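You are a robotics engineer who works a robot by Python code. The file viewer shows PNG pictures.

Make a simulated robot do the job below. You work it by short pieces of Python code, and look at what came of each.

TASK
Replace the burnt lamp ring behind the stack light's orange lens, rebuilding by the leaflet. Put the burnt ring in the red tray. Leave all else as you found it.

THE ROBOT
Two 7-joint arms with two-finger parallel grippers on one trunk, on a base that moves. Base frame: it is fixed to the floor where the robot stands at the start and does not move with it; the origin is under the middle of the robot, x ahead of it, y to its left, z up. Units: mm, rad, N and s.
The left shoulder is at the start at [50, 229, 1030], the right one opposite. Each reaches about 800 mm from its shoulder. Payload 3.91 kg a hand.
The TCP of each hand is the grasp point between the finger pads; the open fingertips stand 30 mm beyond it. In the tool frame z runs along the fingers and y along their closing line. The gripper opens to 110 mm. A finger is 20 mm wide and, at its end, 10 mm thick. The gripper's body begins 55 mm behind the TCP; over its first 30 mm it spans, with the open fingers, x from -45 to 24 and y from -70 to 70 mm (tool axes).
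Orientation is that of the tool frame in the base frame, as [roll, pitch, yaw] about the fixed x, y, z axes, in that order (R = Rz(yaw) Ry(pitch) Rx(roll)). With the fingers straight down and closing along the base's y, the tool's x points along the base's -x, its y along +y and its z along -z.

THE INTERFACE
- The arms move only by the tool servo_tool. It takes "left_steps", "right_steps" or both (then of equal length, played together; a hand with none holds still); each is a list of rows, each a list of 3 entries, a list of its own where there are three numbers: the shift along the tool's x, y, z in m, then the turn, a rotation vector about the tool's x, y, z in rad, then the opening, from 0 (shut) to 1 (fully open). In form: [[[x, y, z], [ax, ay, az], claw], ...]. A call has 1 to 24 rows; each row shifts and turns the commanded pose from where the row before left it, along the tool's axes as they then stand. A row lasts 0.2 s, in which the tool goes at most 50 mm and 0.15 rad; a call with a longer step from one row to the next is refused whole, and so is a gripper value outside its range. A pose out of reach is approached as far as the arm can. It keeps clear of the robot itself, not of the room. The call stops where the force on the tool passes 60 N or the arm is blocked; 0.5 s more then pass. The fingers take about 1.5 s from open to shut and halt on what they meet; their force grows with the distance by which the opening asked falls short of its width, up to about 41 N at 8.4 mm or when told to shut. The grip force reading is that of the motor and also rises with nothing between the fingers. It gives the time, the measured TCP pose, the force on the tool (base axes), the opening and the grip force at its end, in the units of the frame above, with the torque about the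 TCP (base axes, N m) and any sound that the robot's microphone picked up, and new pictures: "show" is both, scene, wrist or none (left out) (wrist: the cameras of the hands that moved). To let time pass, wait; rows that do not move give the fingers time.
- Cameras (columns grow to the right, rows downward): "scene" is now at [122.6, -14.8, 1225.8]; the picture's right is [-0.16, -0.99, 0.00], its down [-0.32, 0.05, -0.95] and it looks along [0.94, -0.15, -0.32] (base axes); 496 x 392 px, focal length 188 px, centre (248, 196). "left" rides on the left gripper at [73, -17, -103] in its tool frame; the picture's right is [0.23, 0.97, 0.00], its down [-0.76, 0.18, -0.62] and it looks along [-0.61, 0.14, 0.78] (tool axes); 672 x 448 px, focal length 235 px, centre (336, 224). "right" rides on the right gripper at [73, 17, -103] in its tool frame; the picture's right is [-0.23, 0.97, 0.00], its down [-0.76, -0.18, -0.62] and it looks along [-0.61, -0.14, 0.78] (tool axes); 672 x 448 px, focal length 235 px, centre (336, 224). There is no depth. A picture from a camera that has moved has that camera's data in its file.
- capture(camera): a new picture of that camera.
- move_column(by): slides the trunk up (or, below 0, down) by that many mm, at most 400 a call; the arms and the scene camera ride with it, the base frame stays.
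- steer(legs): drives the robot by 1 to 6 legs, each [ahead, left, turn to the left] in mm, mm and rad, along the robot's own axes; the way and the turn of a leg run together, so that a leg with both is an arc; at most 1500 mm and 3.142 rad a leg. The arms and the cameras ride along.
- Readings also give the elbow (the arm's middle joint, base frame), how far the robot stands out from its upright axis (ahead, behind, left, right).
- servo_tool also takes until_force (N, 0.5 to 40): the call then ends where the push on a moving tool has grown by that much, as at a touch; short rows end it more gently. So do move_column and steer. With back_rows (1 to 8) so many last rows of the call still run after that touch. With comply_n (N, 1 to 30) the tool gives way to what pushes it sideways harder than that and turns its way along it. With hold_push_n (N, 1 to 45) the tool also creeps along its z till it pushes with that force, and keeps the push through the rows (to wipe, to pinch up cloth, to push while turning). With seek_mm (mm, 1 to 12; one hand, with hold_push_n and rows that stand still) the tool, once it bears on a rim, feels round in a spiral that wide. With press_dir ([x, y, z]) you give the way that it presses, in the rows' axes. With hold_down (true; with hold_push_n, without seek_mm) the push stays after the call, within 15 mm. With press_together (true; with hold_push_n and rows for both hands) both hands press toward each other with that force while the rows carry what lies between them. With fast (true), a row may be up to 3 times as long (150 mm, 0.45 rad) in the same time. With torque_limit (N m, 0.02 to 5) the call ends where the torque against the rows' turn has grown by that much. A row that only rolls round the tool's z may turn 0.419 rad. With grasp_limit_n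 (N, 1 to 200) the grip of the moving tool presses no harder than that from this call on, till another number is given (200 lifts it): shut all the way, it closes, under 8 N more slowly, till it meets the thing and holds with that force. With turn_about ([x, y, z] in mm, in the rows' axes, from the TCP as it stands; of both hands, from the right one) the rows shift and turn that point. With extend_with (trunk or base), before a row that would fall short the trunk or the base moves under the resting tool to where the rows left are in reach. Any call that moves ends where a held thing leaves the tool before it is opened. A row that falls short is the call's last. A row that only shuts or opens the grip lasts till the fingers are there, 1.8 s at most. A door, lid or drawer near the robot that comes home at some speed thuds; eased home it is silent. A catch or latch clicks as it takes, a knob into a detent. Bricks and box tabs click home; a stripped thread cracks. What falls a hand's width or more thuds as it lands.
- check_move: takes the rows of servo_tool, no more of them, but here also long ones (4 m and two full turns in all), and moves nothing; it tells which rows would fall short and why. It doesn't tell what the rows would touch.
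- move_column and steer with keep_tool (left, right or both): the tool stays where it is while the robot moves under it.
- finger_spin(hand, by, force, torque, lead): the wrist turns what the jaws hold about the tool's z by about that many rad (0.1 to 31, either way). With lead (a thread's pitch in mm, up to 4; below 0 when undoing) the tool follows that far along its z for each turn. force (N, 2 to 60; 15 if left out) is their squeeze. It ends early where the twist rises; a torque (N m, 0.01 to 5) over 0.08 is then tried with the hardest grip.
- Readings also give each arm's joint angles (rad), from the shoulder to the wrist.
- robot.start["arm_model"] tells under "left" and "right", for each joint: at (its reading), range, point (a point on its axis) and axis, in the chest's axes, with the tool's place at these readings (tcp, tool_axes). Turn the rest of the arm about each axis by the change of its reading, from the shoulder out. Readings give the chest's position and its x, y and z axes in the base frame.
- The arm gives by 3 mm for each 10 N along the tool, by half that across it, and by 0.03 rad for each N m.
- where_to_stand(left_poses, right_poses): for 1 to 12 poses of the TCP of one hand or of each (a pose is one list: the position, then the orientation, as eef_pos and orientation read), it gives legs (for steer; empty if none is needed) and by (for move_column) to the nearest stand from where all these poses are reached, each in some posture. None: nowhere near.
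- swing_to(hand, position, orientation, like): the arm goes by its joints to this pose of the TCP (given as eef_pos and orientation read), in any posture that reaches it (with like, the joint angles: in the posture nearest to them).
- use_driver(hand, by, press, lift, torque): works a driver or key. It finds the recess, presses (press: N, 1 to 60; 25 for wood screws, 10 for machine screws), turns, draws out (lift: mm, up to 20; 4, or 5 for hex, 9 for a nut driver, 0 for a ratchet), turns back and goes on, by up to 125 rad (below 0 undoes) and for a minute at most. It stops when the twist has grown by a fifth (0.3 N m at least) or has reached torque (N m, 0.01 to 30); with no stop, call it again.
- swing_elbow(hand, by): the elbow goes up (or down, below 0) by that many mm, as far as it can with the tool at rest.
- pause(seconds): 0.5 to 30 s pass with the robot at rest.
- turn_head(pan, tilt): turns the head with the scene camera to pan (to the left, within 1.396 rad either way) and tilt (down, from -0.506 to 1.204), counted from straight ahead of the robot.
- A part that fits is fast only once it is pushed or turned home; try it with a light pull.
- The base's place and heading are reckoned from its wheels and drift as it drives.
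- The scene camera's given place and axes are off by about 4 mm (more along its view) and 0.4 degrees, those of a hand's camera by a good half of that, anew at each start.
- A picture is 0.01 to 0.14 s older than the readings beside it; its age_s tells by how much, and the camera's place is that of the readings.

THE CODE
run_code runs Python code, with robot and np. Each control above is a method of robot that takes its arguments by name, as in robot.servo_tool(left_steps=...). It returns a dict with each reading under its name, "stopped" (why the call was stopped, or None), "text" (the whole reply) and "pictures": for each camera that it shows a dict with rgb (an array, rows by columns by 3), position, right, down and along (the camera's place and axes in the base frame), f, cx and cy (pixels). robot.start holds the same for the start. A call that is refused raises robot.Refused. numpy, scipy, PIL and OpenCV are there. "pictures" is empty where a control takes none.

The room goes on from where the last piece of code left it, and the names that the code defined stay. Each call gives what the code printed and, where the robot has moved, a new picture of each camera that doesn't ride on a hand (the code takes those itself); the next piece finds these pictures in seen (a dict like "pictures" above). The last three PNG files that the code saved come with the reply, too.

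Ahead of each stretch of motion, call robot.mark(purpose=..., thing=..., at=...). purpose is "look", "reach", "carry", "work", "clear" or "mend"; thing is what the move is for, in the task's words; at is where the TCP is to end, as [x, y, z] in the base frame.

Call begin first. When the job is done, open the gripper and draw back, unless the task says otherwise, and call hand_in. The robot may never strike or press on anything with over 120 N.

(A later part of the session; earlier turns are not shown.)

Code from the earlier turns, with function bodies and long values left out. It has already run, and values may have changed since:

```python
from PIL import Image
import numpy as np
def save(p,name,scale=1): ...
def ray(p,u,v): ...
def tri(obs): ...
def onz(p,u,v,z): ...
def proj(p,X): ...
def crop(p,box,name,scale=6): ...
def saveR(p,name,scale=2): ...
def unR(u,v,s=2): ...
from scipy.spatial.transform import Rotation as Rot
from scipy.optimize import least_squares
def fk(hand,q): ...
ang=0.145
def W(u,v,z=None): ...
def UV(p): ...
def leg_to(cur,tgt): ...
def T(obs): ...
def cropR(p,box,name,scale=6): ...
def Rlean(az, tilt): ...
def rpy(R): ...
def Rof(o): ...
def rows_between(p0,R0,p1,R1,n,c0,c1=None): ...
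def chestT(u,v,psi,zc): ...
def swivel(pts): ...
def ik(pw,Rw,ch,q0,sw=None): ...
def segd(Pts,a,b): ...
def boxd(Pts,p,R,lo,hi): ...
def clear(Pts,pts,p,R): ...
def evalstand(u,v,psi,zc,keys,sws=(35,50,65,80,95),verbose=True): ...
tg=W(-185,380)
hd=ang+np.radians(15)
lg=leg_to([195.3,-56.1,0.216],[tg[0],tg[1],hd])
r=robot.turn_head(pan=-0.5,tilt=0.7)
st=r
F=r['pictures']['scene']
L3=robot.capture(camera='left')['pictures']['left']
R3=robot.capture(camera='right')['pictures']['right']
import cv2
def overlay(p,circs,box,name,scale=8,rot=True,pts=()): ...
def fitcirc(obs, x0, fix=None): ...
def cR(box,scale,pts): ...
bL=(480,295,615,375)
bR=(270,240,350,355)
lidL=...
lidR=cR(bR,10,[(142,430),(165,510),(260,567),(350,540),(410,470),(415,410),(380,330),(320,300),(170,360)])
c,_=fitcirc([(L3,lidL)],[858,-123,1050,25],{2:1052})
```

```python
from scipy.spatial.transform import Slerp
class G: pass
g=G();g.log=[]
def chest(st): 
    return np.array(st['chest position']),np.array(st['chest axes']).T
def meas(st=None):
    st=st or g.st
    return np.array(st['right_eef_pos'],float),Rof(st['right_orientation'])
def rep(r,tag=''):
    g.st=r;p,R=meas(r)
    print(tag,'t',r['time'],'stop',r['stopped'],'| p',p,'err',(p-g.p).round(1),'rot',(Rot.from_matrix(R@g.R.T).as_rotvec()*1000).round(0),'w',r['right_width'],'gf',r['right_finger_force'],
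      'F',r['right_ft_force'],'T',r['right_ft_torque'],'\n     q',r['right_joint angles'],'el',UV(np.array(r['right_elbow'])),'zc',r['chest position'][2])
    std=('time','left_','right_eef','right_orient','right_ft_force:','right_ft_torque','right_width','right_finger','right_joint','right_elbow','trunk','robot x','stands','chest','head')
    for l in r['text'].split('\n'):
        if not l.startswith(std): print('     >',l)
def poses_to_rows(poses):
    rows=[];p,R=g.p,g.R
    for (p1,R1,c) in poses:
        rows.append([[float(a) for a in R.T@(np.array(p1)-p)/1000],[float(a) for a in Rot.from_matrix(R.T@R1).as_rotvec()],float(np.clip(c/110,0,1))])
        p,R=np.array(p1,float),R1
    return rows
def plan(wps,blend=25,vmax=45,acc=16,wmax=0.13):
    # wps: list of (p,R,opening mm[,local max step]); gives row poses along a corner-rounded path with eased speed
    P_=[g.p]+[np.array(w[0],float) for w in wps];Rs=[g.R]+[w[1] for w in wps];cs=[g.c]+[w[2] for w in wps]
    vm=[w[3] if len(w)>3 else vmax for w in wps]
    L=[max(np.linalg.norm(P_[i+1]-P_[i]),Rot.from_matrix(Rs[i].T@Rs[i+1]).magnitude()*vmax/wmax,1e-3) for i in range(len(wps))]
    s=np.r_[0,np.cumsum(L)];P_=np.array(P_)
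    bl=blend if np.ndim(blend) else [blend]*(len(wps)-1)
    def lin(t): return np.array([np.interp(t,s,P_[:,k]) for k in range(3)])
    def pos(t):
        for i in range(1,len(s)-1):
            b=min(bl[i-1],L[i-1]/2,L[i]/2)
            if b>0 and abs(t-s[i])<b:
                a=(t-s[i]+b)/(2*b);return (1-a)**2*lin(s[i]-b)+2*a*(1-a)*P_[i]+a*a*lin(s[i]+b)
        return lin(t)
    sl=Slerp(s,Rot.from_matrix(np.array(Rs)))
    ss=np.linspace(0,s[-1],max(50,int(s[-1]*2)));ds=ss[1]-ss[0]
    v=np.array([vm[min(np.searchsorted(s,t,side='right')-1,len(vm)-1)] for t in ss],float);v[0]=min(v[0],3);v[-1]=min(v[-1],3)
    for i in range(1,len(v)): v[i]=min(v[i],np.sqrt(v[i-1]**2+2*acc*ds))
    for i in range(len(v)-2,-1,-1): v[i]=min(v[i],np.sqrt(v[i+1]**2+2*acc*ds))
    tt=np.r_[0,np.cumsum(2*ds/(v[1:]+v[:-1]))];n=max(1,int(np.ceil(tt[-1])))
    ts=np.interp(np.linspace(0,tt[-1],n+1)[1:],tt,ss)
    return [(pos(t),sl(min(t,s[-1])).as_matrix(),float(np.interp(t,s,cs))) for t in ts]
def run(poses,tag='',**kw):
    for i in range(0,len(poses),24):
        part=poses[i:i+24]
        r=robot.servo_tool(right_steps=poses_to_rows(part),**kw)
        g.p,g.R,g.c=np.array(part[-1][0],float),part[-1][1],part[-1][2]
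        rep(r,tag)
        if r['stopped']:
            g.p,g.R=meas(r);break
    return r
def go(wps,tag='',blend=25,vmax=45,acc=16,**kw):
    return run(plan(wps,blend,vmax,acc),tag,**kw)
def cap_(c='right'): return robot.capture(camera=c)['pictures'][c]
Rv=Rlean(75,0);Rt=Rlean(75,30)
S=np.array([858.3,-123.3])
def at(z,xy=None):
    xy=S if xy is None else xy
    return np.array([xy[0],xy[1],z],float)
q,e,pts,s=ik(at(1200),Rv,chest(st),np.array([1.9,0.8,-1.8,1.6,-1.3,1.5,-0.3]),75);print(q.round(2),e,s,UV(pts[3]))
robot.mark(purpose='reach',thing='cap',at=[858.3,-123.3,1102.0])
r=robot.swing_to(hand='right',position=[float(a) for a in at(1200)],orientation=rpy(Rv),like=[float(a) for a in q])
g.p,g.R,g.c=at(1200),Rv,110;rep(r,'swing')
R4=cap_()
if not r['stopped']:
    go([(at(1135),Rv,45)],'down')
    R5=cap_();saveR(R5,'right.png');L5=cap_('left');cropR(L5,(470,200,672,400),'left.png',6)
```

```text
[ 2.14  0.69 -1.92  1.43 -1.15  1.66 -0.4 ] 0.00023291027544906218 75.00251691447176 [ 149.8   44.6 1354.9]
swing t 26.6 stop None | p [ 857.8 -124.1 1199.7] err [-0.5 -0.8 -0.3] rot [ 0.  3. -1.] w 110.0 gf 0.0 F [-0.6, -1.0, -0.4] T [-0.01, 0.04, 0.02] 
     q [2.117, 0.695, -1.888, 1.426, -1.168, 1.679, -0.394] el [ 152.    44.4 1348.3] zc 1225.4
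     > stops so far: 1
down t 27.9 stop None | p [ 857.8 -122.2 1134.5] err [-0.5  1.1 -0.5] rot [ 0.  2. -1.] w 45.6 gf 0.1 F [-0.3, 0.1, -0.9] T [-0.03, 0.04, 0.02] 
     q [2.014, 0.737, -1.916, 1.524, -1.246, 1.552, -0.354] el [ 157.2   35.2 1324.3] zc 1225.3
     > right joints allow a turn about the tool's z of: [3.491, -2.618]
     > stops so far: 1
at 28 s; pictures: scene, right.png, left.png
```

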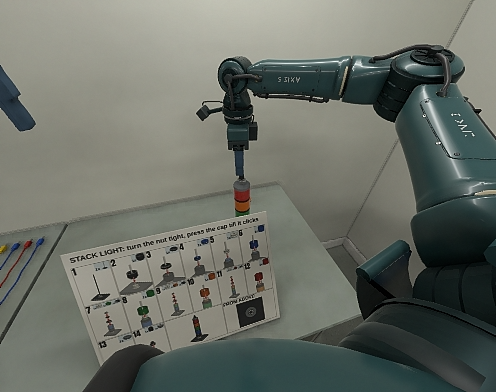

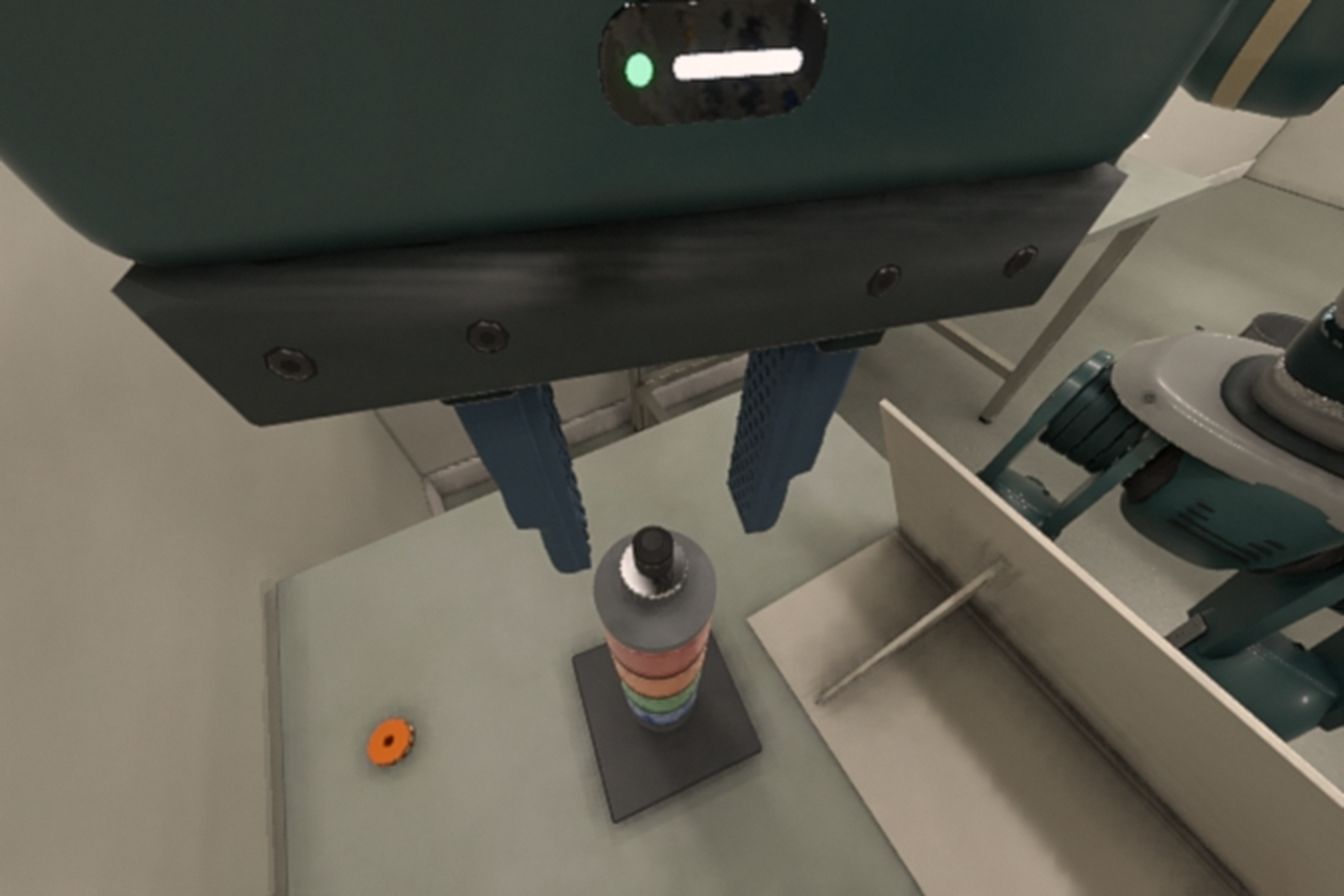

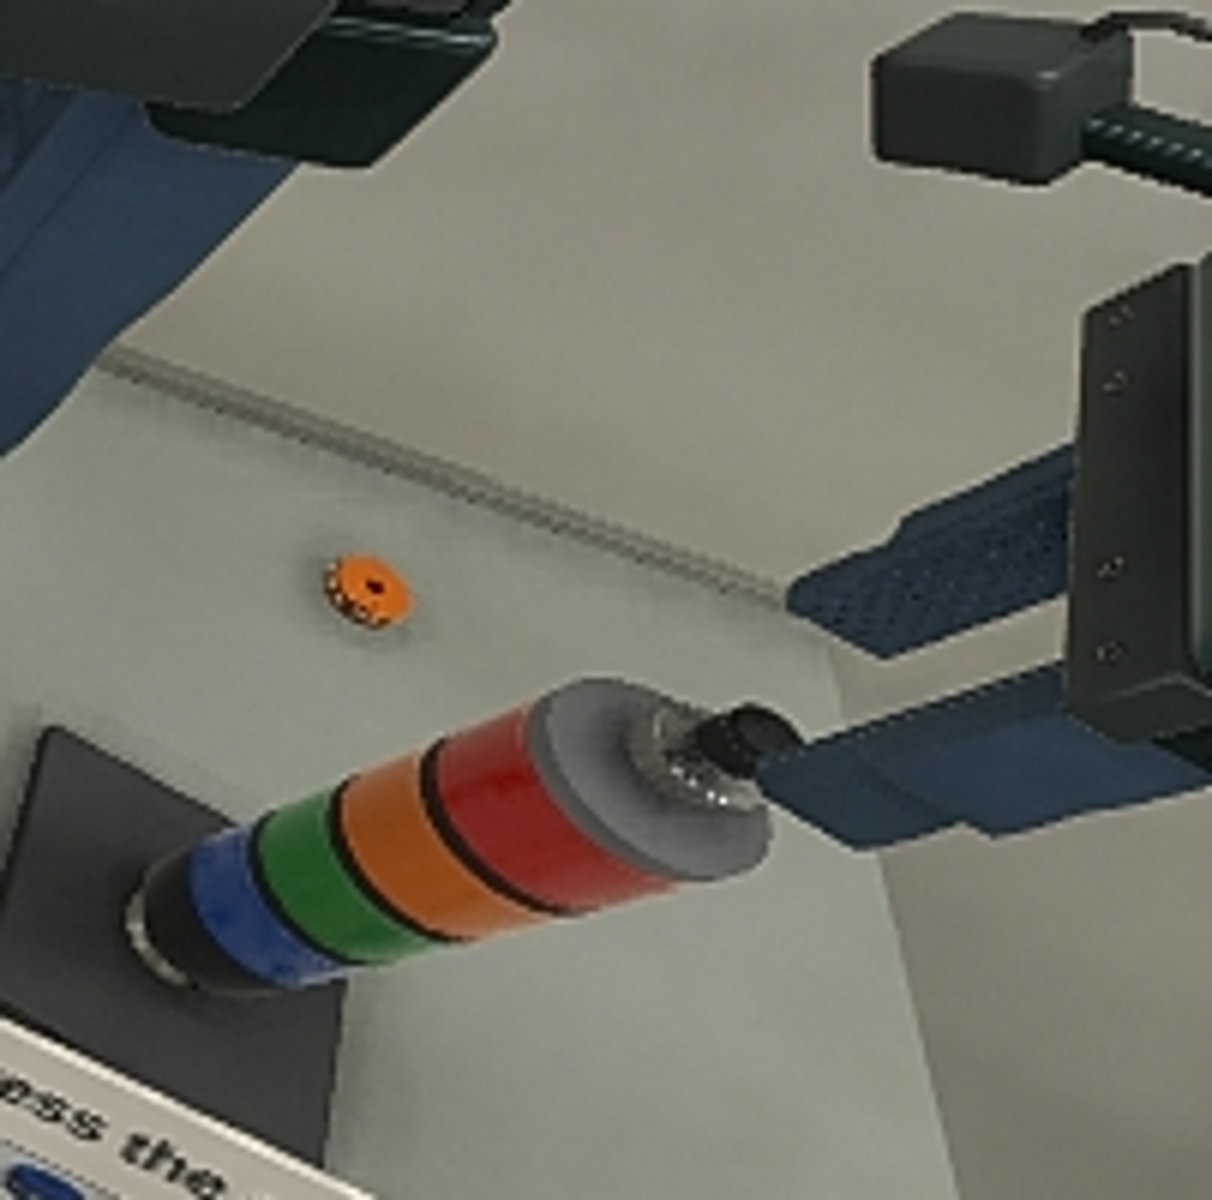

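```python
p,R=meas();w=g.st['right_width']
tips=[p+R@np.array([x,y*(w/2+d),30]) for x in(-10,10) for y in(-1,1) for d in (0,10)]
b5=(250,210,410,370)
overlay(R5,[(at(1051),24.7),(at(1085),7.5),(at(1066),13.2),(at(1005),24.7)],b5,'c1.png',8,pts=tips)
overlay(R4,[(at(1051),24.7),(at(1085),7.5),(at(1066),13.2),(at(1005),24.7)],(280,260,390,370),'c2.png',10)
overlay(L5,[(at(1051),24.7),(at(1085),7.5),(at(1066),13.2)],(540,280,672,380),'c3.png',10,pts=tips)
```

```text
at 28 s; pictures: c1.png, c2.png, c3.png
```

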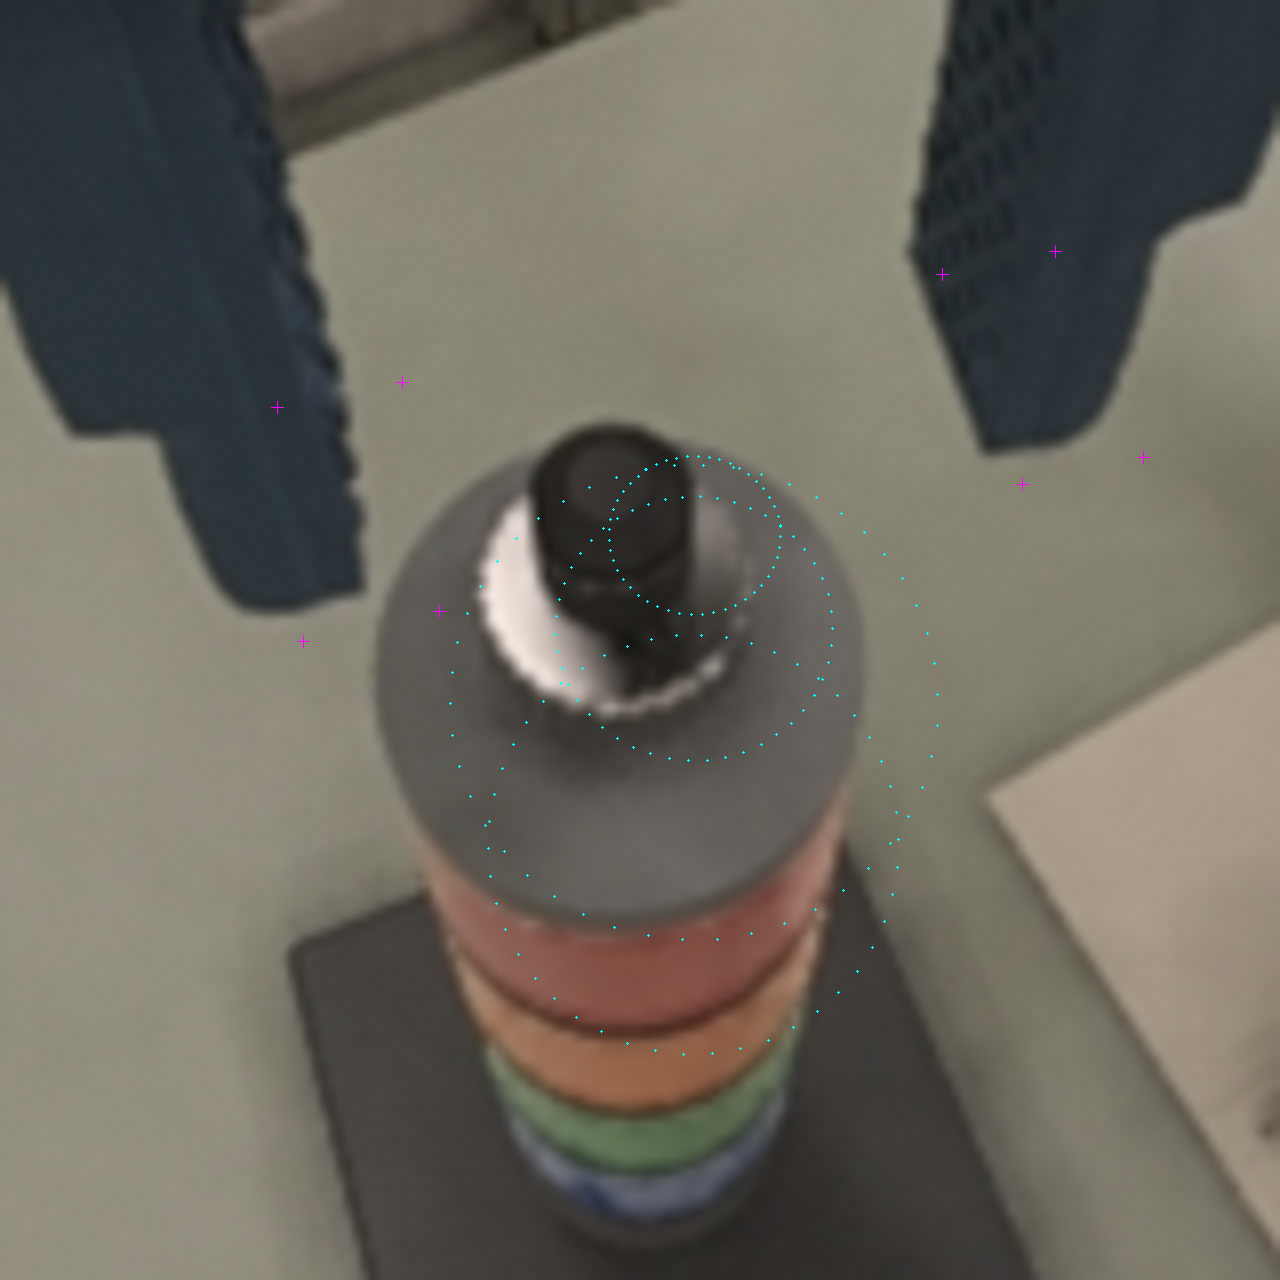

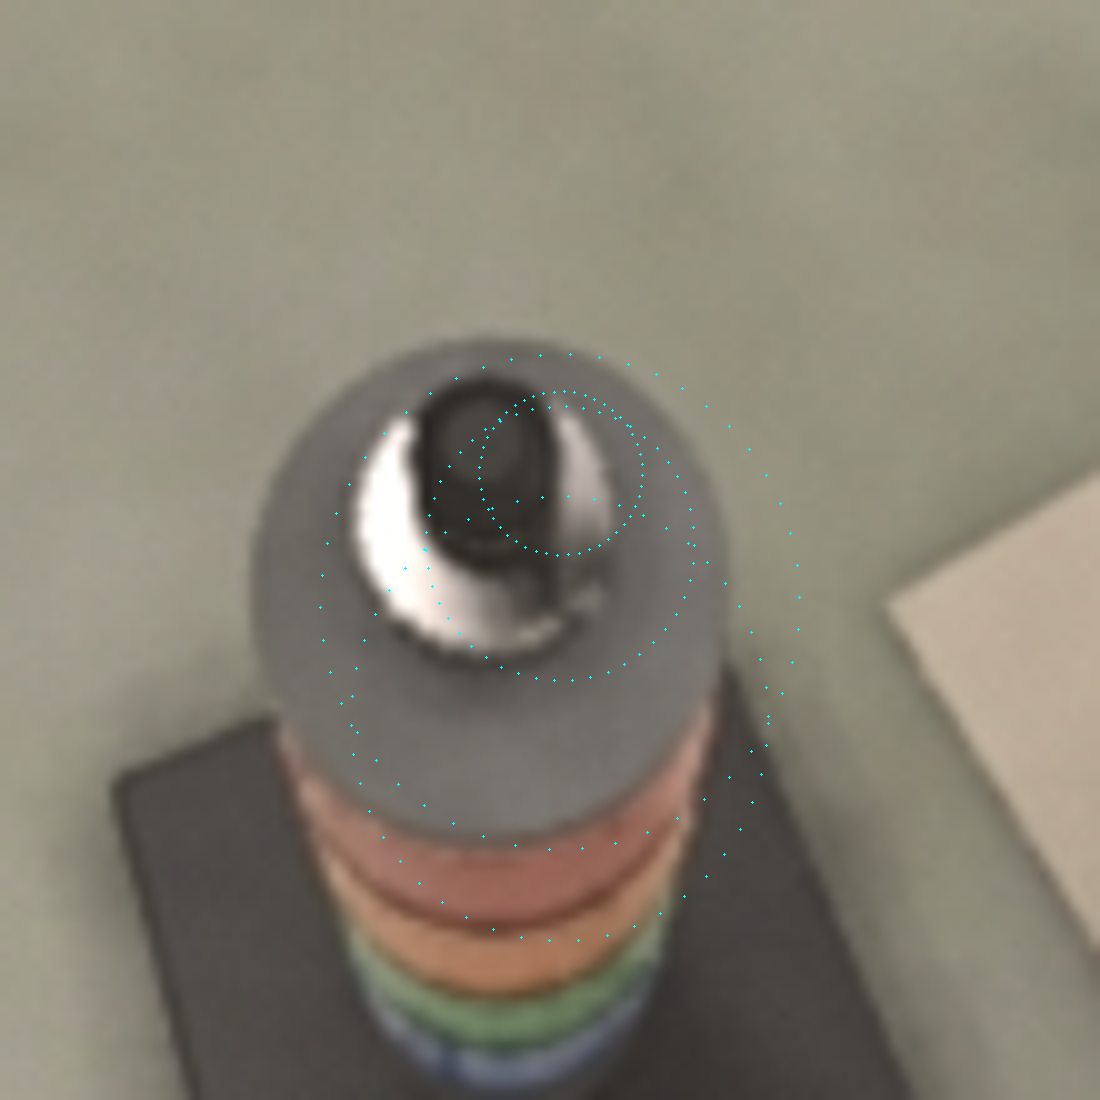

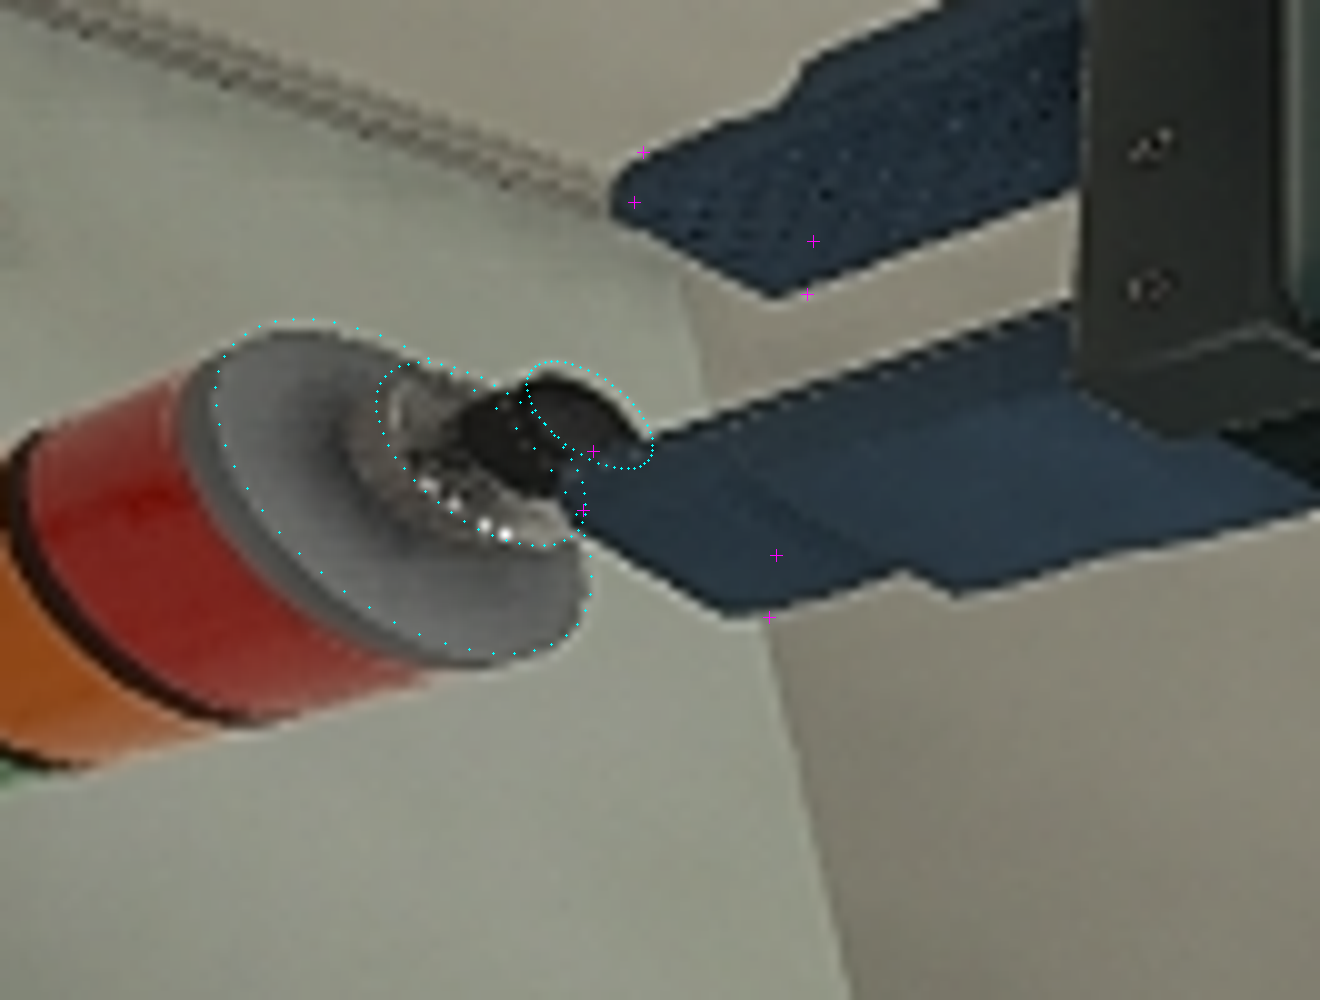

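```python
def sheet(items,name,scale=10,half=14,cols=6,rot=True):
    tiles=[]
    for p,(u,v),lab in items:
        im=np.asarray(p['rgb']).astype('uint8')
        if rot: im=im[::-1,::-1]
        u0,v0=int(round(u))-half,int(round(v))-half
        t=np.array(Image.fromarray(np.ascontiguousarray(im)).crop((u0,v0,u0+2*half,v0+2*half)).resize((2*half*scale,)*2,Image.BICUBIC))
        cv2.drawMarker(t,(int((u-u0)*scale),int((v-v0)*scale)),(255,0,255),cv2.MARKER_CROSS,10,1)
        cv2.putText(t,f'{lab} {u:.1f},{v:.1f}',(3,14),0,0.45,(255,255,0),1);tiles.append(t)
    while len(tiles)%cols: tiles.append(np.zeros_like(tiles[0]))
    Image.fromarray(np.vstack([np.hstack(tiles[i:i+cols]) for i in range(0,len(tiles),cols)])).save(name)
print(R.T@(R5['position']-p),R.T@R5['along'])
saveR(R4,'right.png')
def rp(p,X): return np.array([672,448])-proj(p,X)
OB={'spare':[(R3,(337.3,255.6)),(R5,(194.5,370.5)),(L3,(532.5,297.6))],
 'plBR':[(R3,(334.6,301.3)),(R5,(286,329))],
 'plBL':[(R5,(307.5,411.5)),(L3,(478.3,320.6))],
 'plFL':[(R3,(281.0,343.3)),(R5,(380.6,374.5)),(L3,(466.3,365))],
 'foot':[(R3,(316.6,366)),(R5,(373.3,309.6)),(R4,(368.4,320.4))],
 'TR':[(R3,(304,372.5)),(R5,(443,199.5))]}
items=[(p,uv,k) for k,l in OB.items() for p,uv in l]
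sheet(items,'c1.png')
```

```text
[  70.69544797   17.75310453 -102.12840406] [-0.60696521 -0.14050365  0.78222477]
at 28 s; pictures: right.png, c1.png
```

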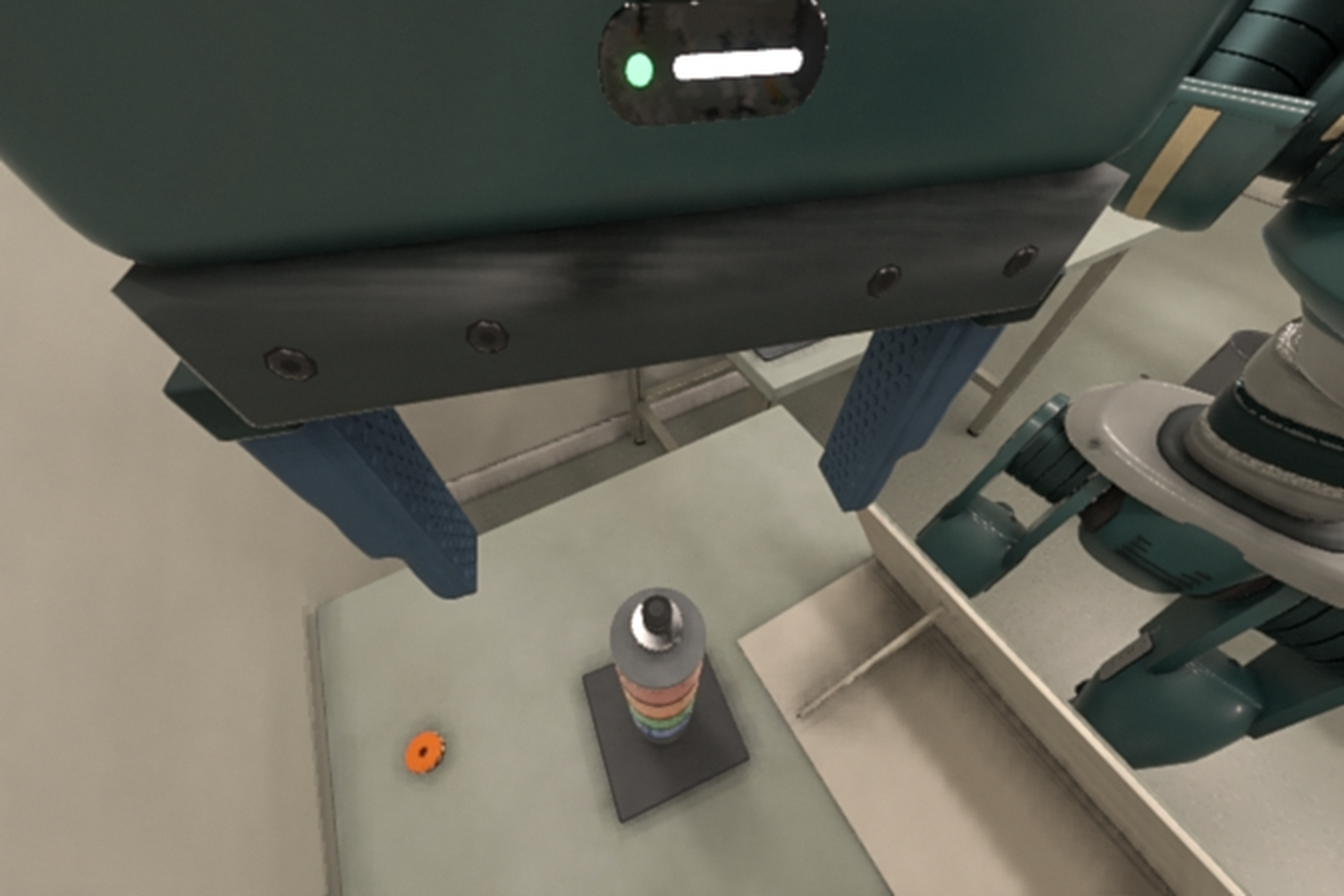

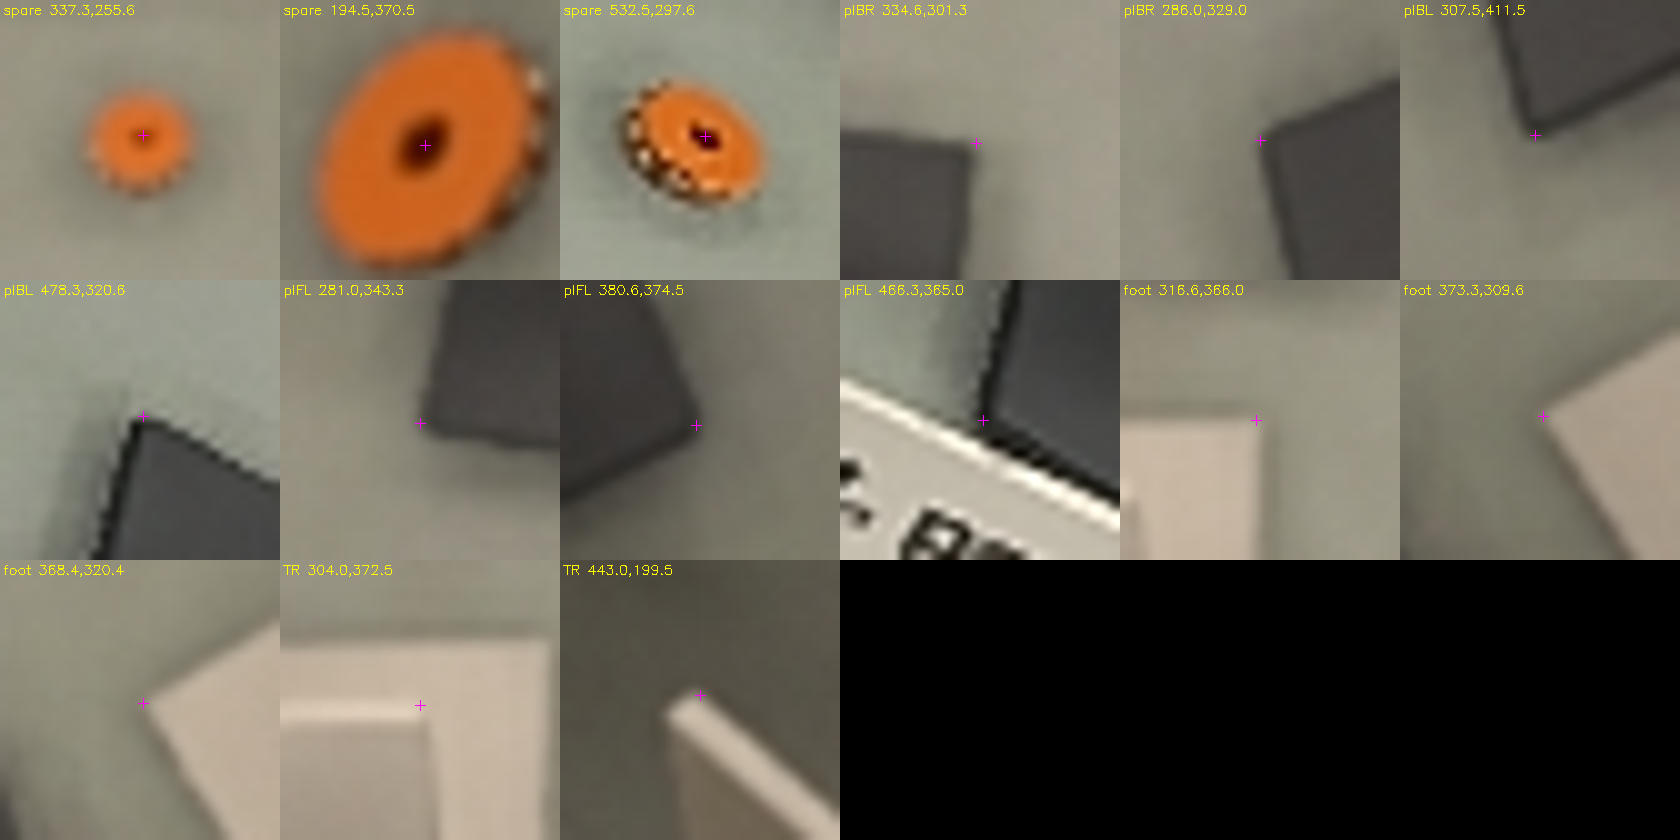

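```python
for i in range(2):
    x=cap_();print(x['position'],x['along'])
print(R5['position'],R5['along'])
r=robot.pause(seconds=0.5);rep(r,'rest')
p,R=meas();R6=cap_();print(R6['position'],R.T@(R6['position']-p),R.T@R6['along'],R.T@R6['right'])
sheet([(R4,(238,296),'L near'),(R4,(238.5,267.5),'L far'),(R4,(422,255.5),'R near'),(R4,(409.5,232.5),'R far'),(R6,(295.3,284),'L near'),(R6,(373.1,266.5),'R near'),(R6,(363.5,241.9),'R far'),
       (R4,(211.5,376),'spare'),(R4,(291.5,338),'plBR'),(R4,(310.5,411.5),'plBL'),(R4,(374.5,379.5),'plFL'),(R6,(194.4,370.5),'spare')],'c1.png')
```

```text
[ 883.9  -54.1 1236.6] [-0.2121 -0.5861 -0.782 ]
[ 883.9  -54.1 1236.6] [-0.2121 -0.5861 -0.782 ]
[ 883.9  -54.1 1236.6] [-0.2121 -0.5861 -0.782 ]
rest t 28.4 stop None | p [ 857.7 -122.5 1134.3] err [-0.6  0.8 -0.7] rot [ 0.  2. -1.] w 45.6 gf 0.0 F [-0.3, -1.5, 0.7] T [-0.02, -0.01, 0.01] 
     q [2.014, 0.738, -1.918, 1.525, -1.246, 1.552, -0.354] el [ 159.2   33.5 1321.5] zc 1225.3
     > right_mean force: [0.07, 0.19, 0.0]
     > stops so far: 1
[ 883.8  -54.4 1236.4] [  70.69544797   17.75310453 -102.12840406] [-0.60664378 -0.14033981  0.78252451] [-0.22773175  0.97381074 -0.00185094]
at 28 s; pictures: scene, c1.png
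```

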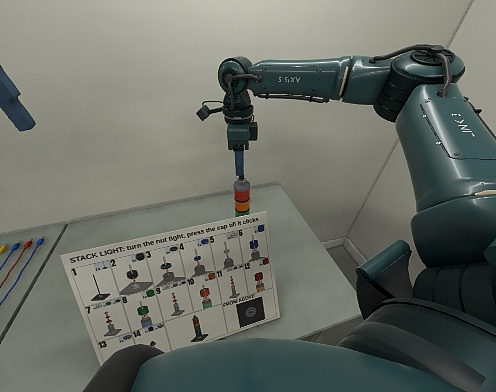

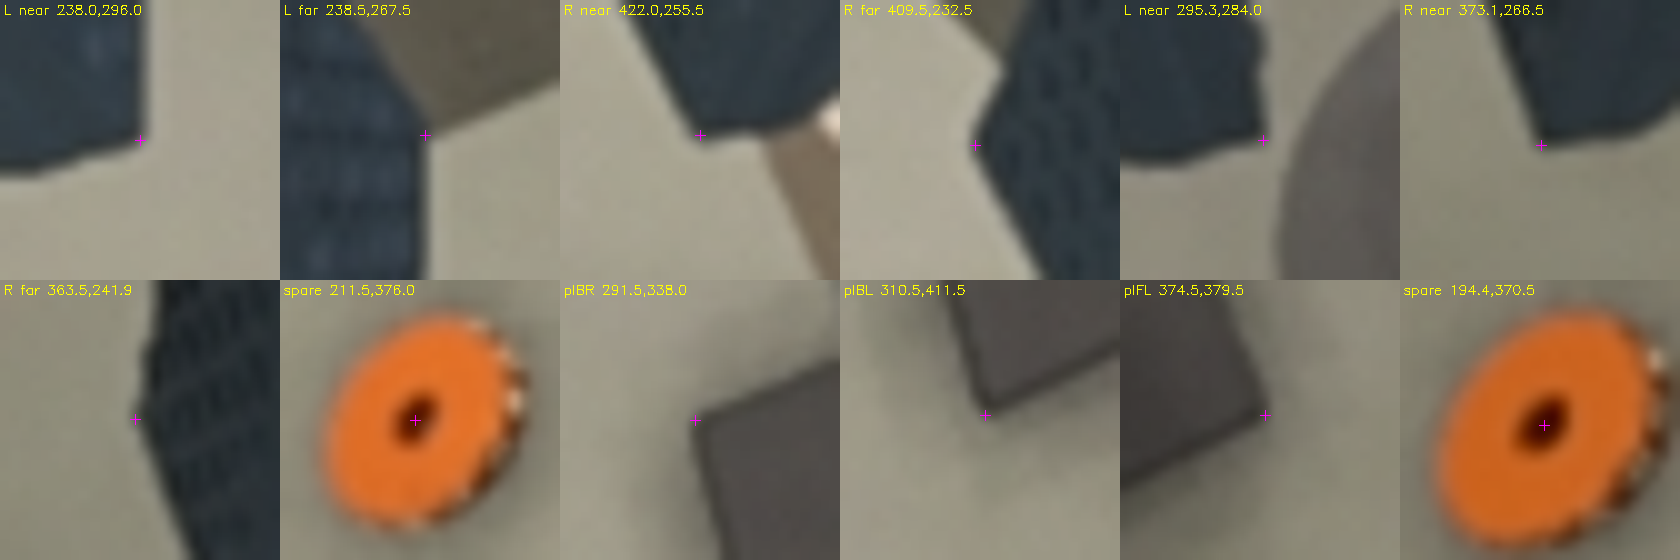

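```python
al=np.array([-0.6073,-0.1403,0.7820]);al/=np.linalg.norm(al)
ri=np.array([-0.2265,0.9740,-0.0012]);ri-=al*(ri@al);ri/=np.linalg.norm(ri)
CN_R=np.c_[ri,np.cross(al,ri),al];CN_p=np.array([72.8,17,-103.2])
def camR(p): 
    M=np.c_[p['right'],p['down'],p['along']];u,_,vt=np.linalg.svd(M);return u@vt
def tcp_from_cam(p):
    R=camR(p)@CN_R.T;return np.array(p['position'])-R@CN_p,R
def avgpose(l):
    return np.mean([a[0] for a in l],0),Rot.from_matrix(np.array([a[1] for a in l])).mean().as_matrix()
def mk(pic,pose,d):
    p,R=pose;Rc=R@CN_R@Rot.from_rotvec(d[3:]/1000).as_matrix()
    o=dict(pic);o.update(position=p+R@(CN_p+d[:3]),right=Rc[:,0],down=Rc[:,1],along=Rc[:,2]);return o
poses={'R3':avgpose([tcp_from_cam(R3),meas(st)]),
       'R4':avgpose([tcp_from_cam(R4),(at(1200),Rv),(np.array([857.8,-124.1,1199.7]),Rot.from_rotvec([0,.003,-.001]).as_matrix()@Rv)]),
       'R5':avgpose([tcp_from_cam(R5),(at(1135),Rv),(np.array([857.8,-122.2,1134.5]),Rot.from_rotvec([0,.002,-.001]).as_matrix()@Rv)])}
for k,pic in(('R3',R3),('R4',R4),('R5',R5)):print(k,tcp_from_cam(pic)[0].round(1),poses[k][0].round(1))
pics={'R3':R3,'R4':R4,'R5':R5,'L3':L3}
def raw(a):return (672-a[0],448-a[1])
LM={'spare':[('R3',(337.2,255.7)),('R5',(194.3,370.4)),('L3',(532.5,297.7)),('R4',(211.4,375.9))],
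 'plBR':[('R3',(334.5,301.7)),('R5',(286,329)),('R4',(291.5,338))],
 'plBL':[('R5',(307.5,411.5)),('R4',(310.6,411.7))],
 'plFL':[('R3',(281.0,344.3)),('R5',(381.0,374.8)),('R4',(374.7,379.5))],
 'foot':[('R3',(316.9,365.9)),('R5',(373.3,309.6)),('R4',(368.6,320.4))],
 'TR':[('R3',(304.5,372.2)),('R5',(442.8,199.7))]}
LM0={k:tri([(pics[n],*raw(a)) for n,a in l])[0] for k,l in LM.items()}
lid={'L3':lidL,'R3':lidR,
 'R5':cR(b5,8,[(376,670),(400,570),(470,485),(530,453),(740,462),(820,540),(863,660),(835,780),(740,885),(620,920),(500,890),(410,795)]),
 'R4':cR((280,260,390,370),10,[(250,590),(290,450),(380,365),(490,336),(620,375),(700,460),(730,580),(690,720),(600,805),(490,835),(370,800),(285,715)])}
fing=[((238.4,296.2),110,10,1),((238.6,267.4),110,-10,1),((422,256.8),110,10,-1),((409.0,232.3),110,-10,-1),((295.7,284),45.6,10,1),((373.0,267),45.6,10,-1),((363.4,241.7),45.6,-10,-1)]
def unpack(x):
    d=x[:6];dl=x[6:12];lidp=x[12:16];fg=x[16:19];pp=x[19:37].reshape(3,6);lm=x[37:].reshape(-1,3)
    cams={}
    for i,k in enumerate(('R3','R4','R5')):
        p,R=poses[k];cams[k]=mk(pics[k],(p+pp[i,:3],Rot.from_rotvec(pp[i,3:]/1000).as_matrix()@R),d)
    Rc=camR(L3)@Rot.from_rotvec(dl[3:]/1000).as_matrix()
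    o=dict(L3);o.update(position=L3['position']+dl[:3],right=Rc[:,0],down=Rc[:,1],along=Rc[:,2]);cams['L3']=o
    return d,dl,lidp,fg,pp,lm,cams
def res(x):
    d,dl,lidp,fg,pp,lm,cams=unpack(x);e=[d[:3]/3,d[3:]/5,dl[:3]/3,dl[3:]/5,(pp[:,:3]/0.5).ravel(),(pp[:,3:]/1.2).ravel(),(fg-[0,30,10])/[3,0.7,0.7]]
    for (k,l),X in zip(LM.items(),lm):
        for n,a in l: e.append((proj(cams[n],X)-raw(a))/0.35)
    for n,uv in lid.items():
        for u,v in uv:
            o,dd=ray(cams[n],u,v);t=(lidp[2]-o[2])/dd[2];q=o+dd*t;e.append([(np.hypot(*(q[:2]-lidp[:2]))-lidp[3])/(t/235*0.5)])
    c=mk(R3,(np.zeros(3),np.eye(3)),d)
    for a,w,sx,sy in fing: e.append((proj(c,[sx/10*fg[2],sy*(w/2+fg[0]),fg[1]])-raw(a))/0.4)
    return np.concatenate([np.ravel(a) for a in e])
x0=np.r_[np.zeros(12),858,-123,1051,25,0,30,10,np.zeros(18),np.ravel(list(LM0.values()))]
s=least_squares(res,x0);d,dl,lidp,fg,pp,lm,cams=unpack(s.x)
sd=np.sqrt(np.diag(np.linalg.inv(s.jac.T@s.jac)))
print('chi',np.sqrt(np.mean(s.fun**2)));print('d',d.round(2),sd[:6].round(1));print('dl',dl.round(1));print('lid',lidp.round(2),sd[12:16].round(2));print('fg',fg.round(2));print(pp.round(1))
for k,X in zip(LM,lm):print(k,X.round(1),UV(X))
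print(s.fun[-14:].round(1))
```

```text
R3 [ 762.7 -207.  1348. ] [ 762.7 -207.2 1346.9]
R4 [ 858.6 -122.9 1198.8] [ 858.2 -123.4 1199.5]
R5 [ 858.3 -124.3 1133.4] [ 858.1 -123.3 1134.3]
chi 0.5765732453131664
d [-2.25 -2.41  4.87  2.69 -6.87  2.1 ] [0.5 0.3 0.9 2.1 1.7 1.6]
dl [-1.3 -1.9  2.2 -2.6  0.2 -2.3]
lid [ 860.87 -128.17 1048.38   24.91] [0.37 0.46 1.41 0.16]
fg [ 0.74 29.85  9.5 ]
[[-0.2  0.3 -0.   0.1 -0.  -0.3]
 [ 0.2  0.   0.1 -0.   0.5 -0.3]
 [ 0.  -0.3 -0.1  0.3 -0.2  0.6]]
spare [1065.3 -173.6  813.4] [545.3 188.6 813.4]
plBR [ 921.4 -185.1  811.4] [401.3 198.  811.4]
plBL [921.4 -68.6 765.3] [418.  313.3 765.3]
plFL [800.5 -70.8 808.7] [298.1 328.5 808.7]
foot [ 767.5 -165.4  804.6] [251.7 239.7 804.6]
TR [ 726.3 -171.3 1066.8] [ 210.2  239.8 1066.8]
[ 0.5 -0.8 -0.5  1.4  0.5  0.8 -0.2 -1.  -0.2  0.1 -0.2 -0.3 -0.5 -0.3]
at 28 s; pictures: none, as the robot has not moved
```

```python
DCAM=d.copy();DL=dl.copy()
S=np.array([860.9,-128.2]);cL=cams['L3']
def fixL(pic):
    o=dict(pic);o.update(position=cL['position'],right=cL['right'],down=cL['down'],along=cL['along']);return o
for nm,pp_ in {'redbot':[(628,330),(650,410),(720,500),(800,550)],'discbot':[(600,340),(625,425),(700,520),(790,565)],
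  'orbot':[(468,400),(490,475),(560,560),(640,605)],'disc2bot':[(443,405),(465,490),(540,570),(620,612)],'grbot':[(330,450),(350,530),(420,610),(490,650)],'lidbot':[(778,260),(800,340),(870,435),(960,500)]}.items():
    print(nm,fitcirc([(cL,cR(bL,10,pp_))],[858,-123,1000 if nm!='lidbot' else 1040,25],{0:S[0],1:S[1],3:24.9}))
capL=cR(bL,10,[(1115,245),(1150,222),(1200,240),(1240,290),(1220,322),(1170,315),(1130,285)])
print('captop',fitcirc([(cL,capL)],[858,-123,1085,7],{0:S[0],1:S[1]}))
nut5=cR(b5,8,[(480,590),(500,660),(550,700),(620,716),(690,692),(740,620),(748,570),(725,510),(500,520)])
print('nut',fitcirc([(cams['R5'],nut5)],[858,-123,1060,13],{0:S[0],1:S[1]}),fitcirc([(cams['R5'],nut5)],[858,-123,1060,13],{2:1060}))
cs=[(at(1048.4),24.9),(at(1082),7.3),(at(1068),7.3,(255,255,0)),(at(1060),13,(0,255,0)),(at(1050),13,(0,255,0))]
overlay(cams['R5'],cs,(290,250,370,335),'c1.png',14)
overlay(cL,cs,(550,305,615,355),'c2.png',20)
overlay(F,[],(225,165,260,225),'c3.png',20,rot=False)
```

```text
redbot (array([ 860.9 , -128.2 , 1004.86,   24.9 ]), 0.17)
discbot (array([ 860.9, -128.2,  997.7,   24.9]), 0.44)
orbot (array([ 860.9 , -128.2 ,  961.31,   24.9 ]), 0.35)
disc2bot (array([ 860.9, -128.2,  954. ,   24.9]), 0.79)
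grbot (array([ 860.9 , -128.2 ,  917.06,   24.9 ]), 0.55)
lidbot (array([ 860.9 , -128.2 , 1040.78,   24.9 ]), 0.37)
captop (array([ 860.9 , -128.2 , 1081.87,    7.75]), 0.57)
nut (array([ 860.9 , -128.2 , 1066.18,   12.72]), 0.17) (array([ 860.25, -130.94, 1060.  ,   13.19]), 0.16)
at 28 s; pictures: c1.png, c2.png, c3.png
```

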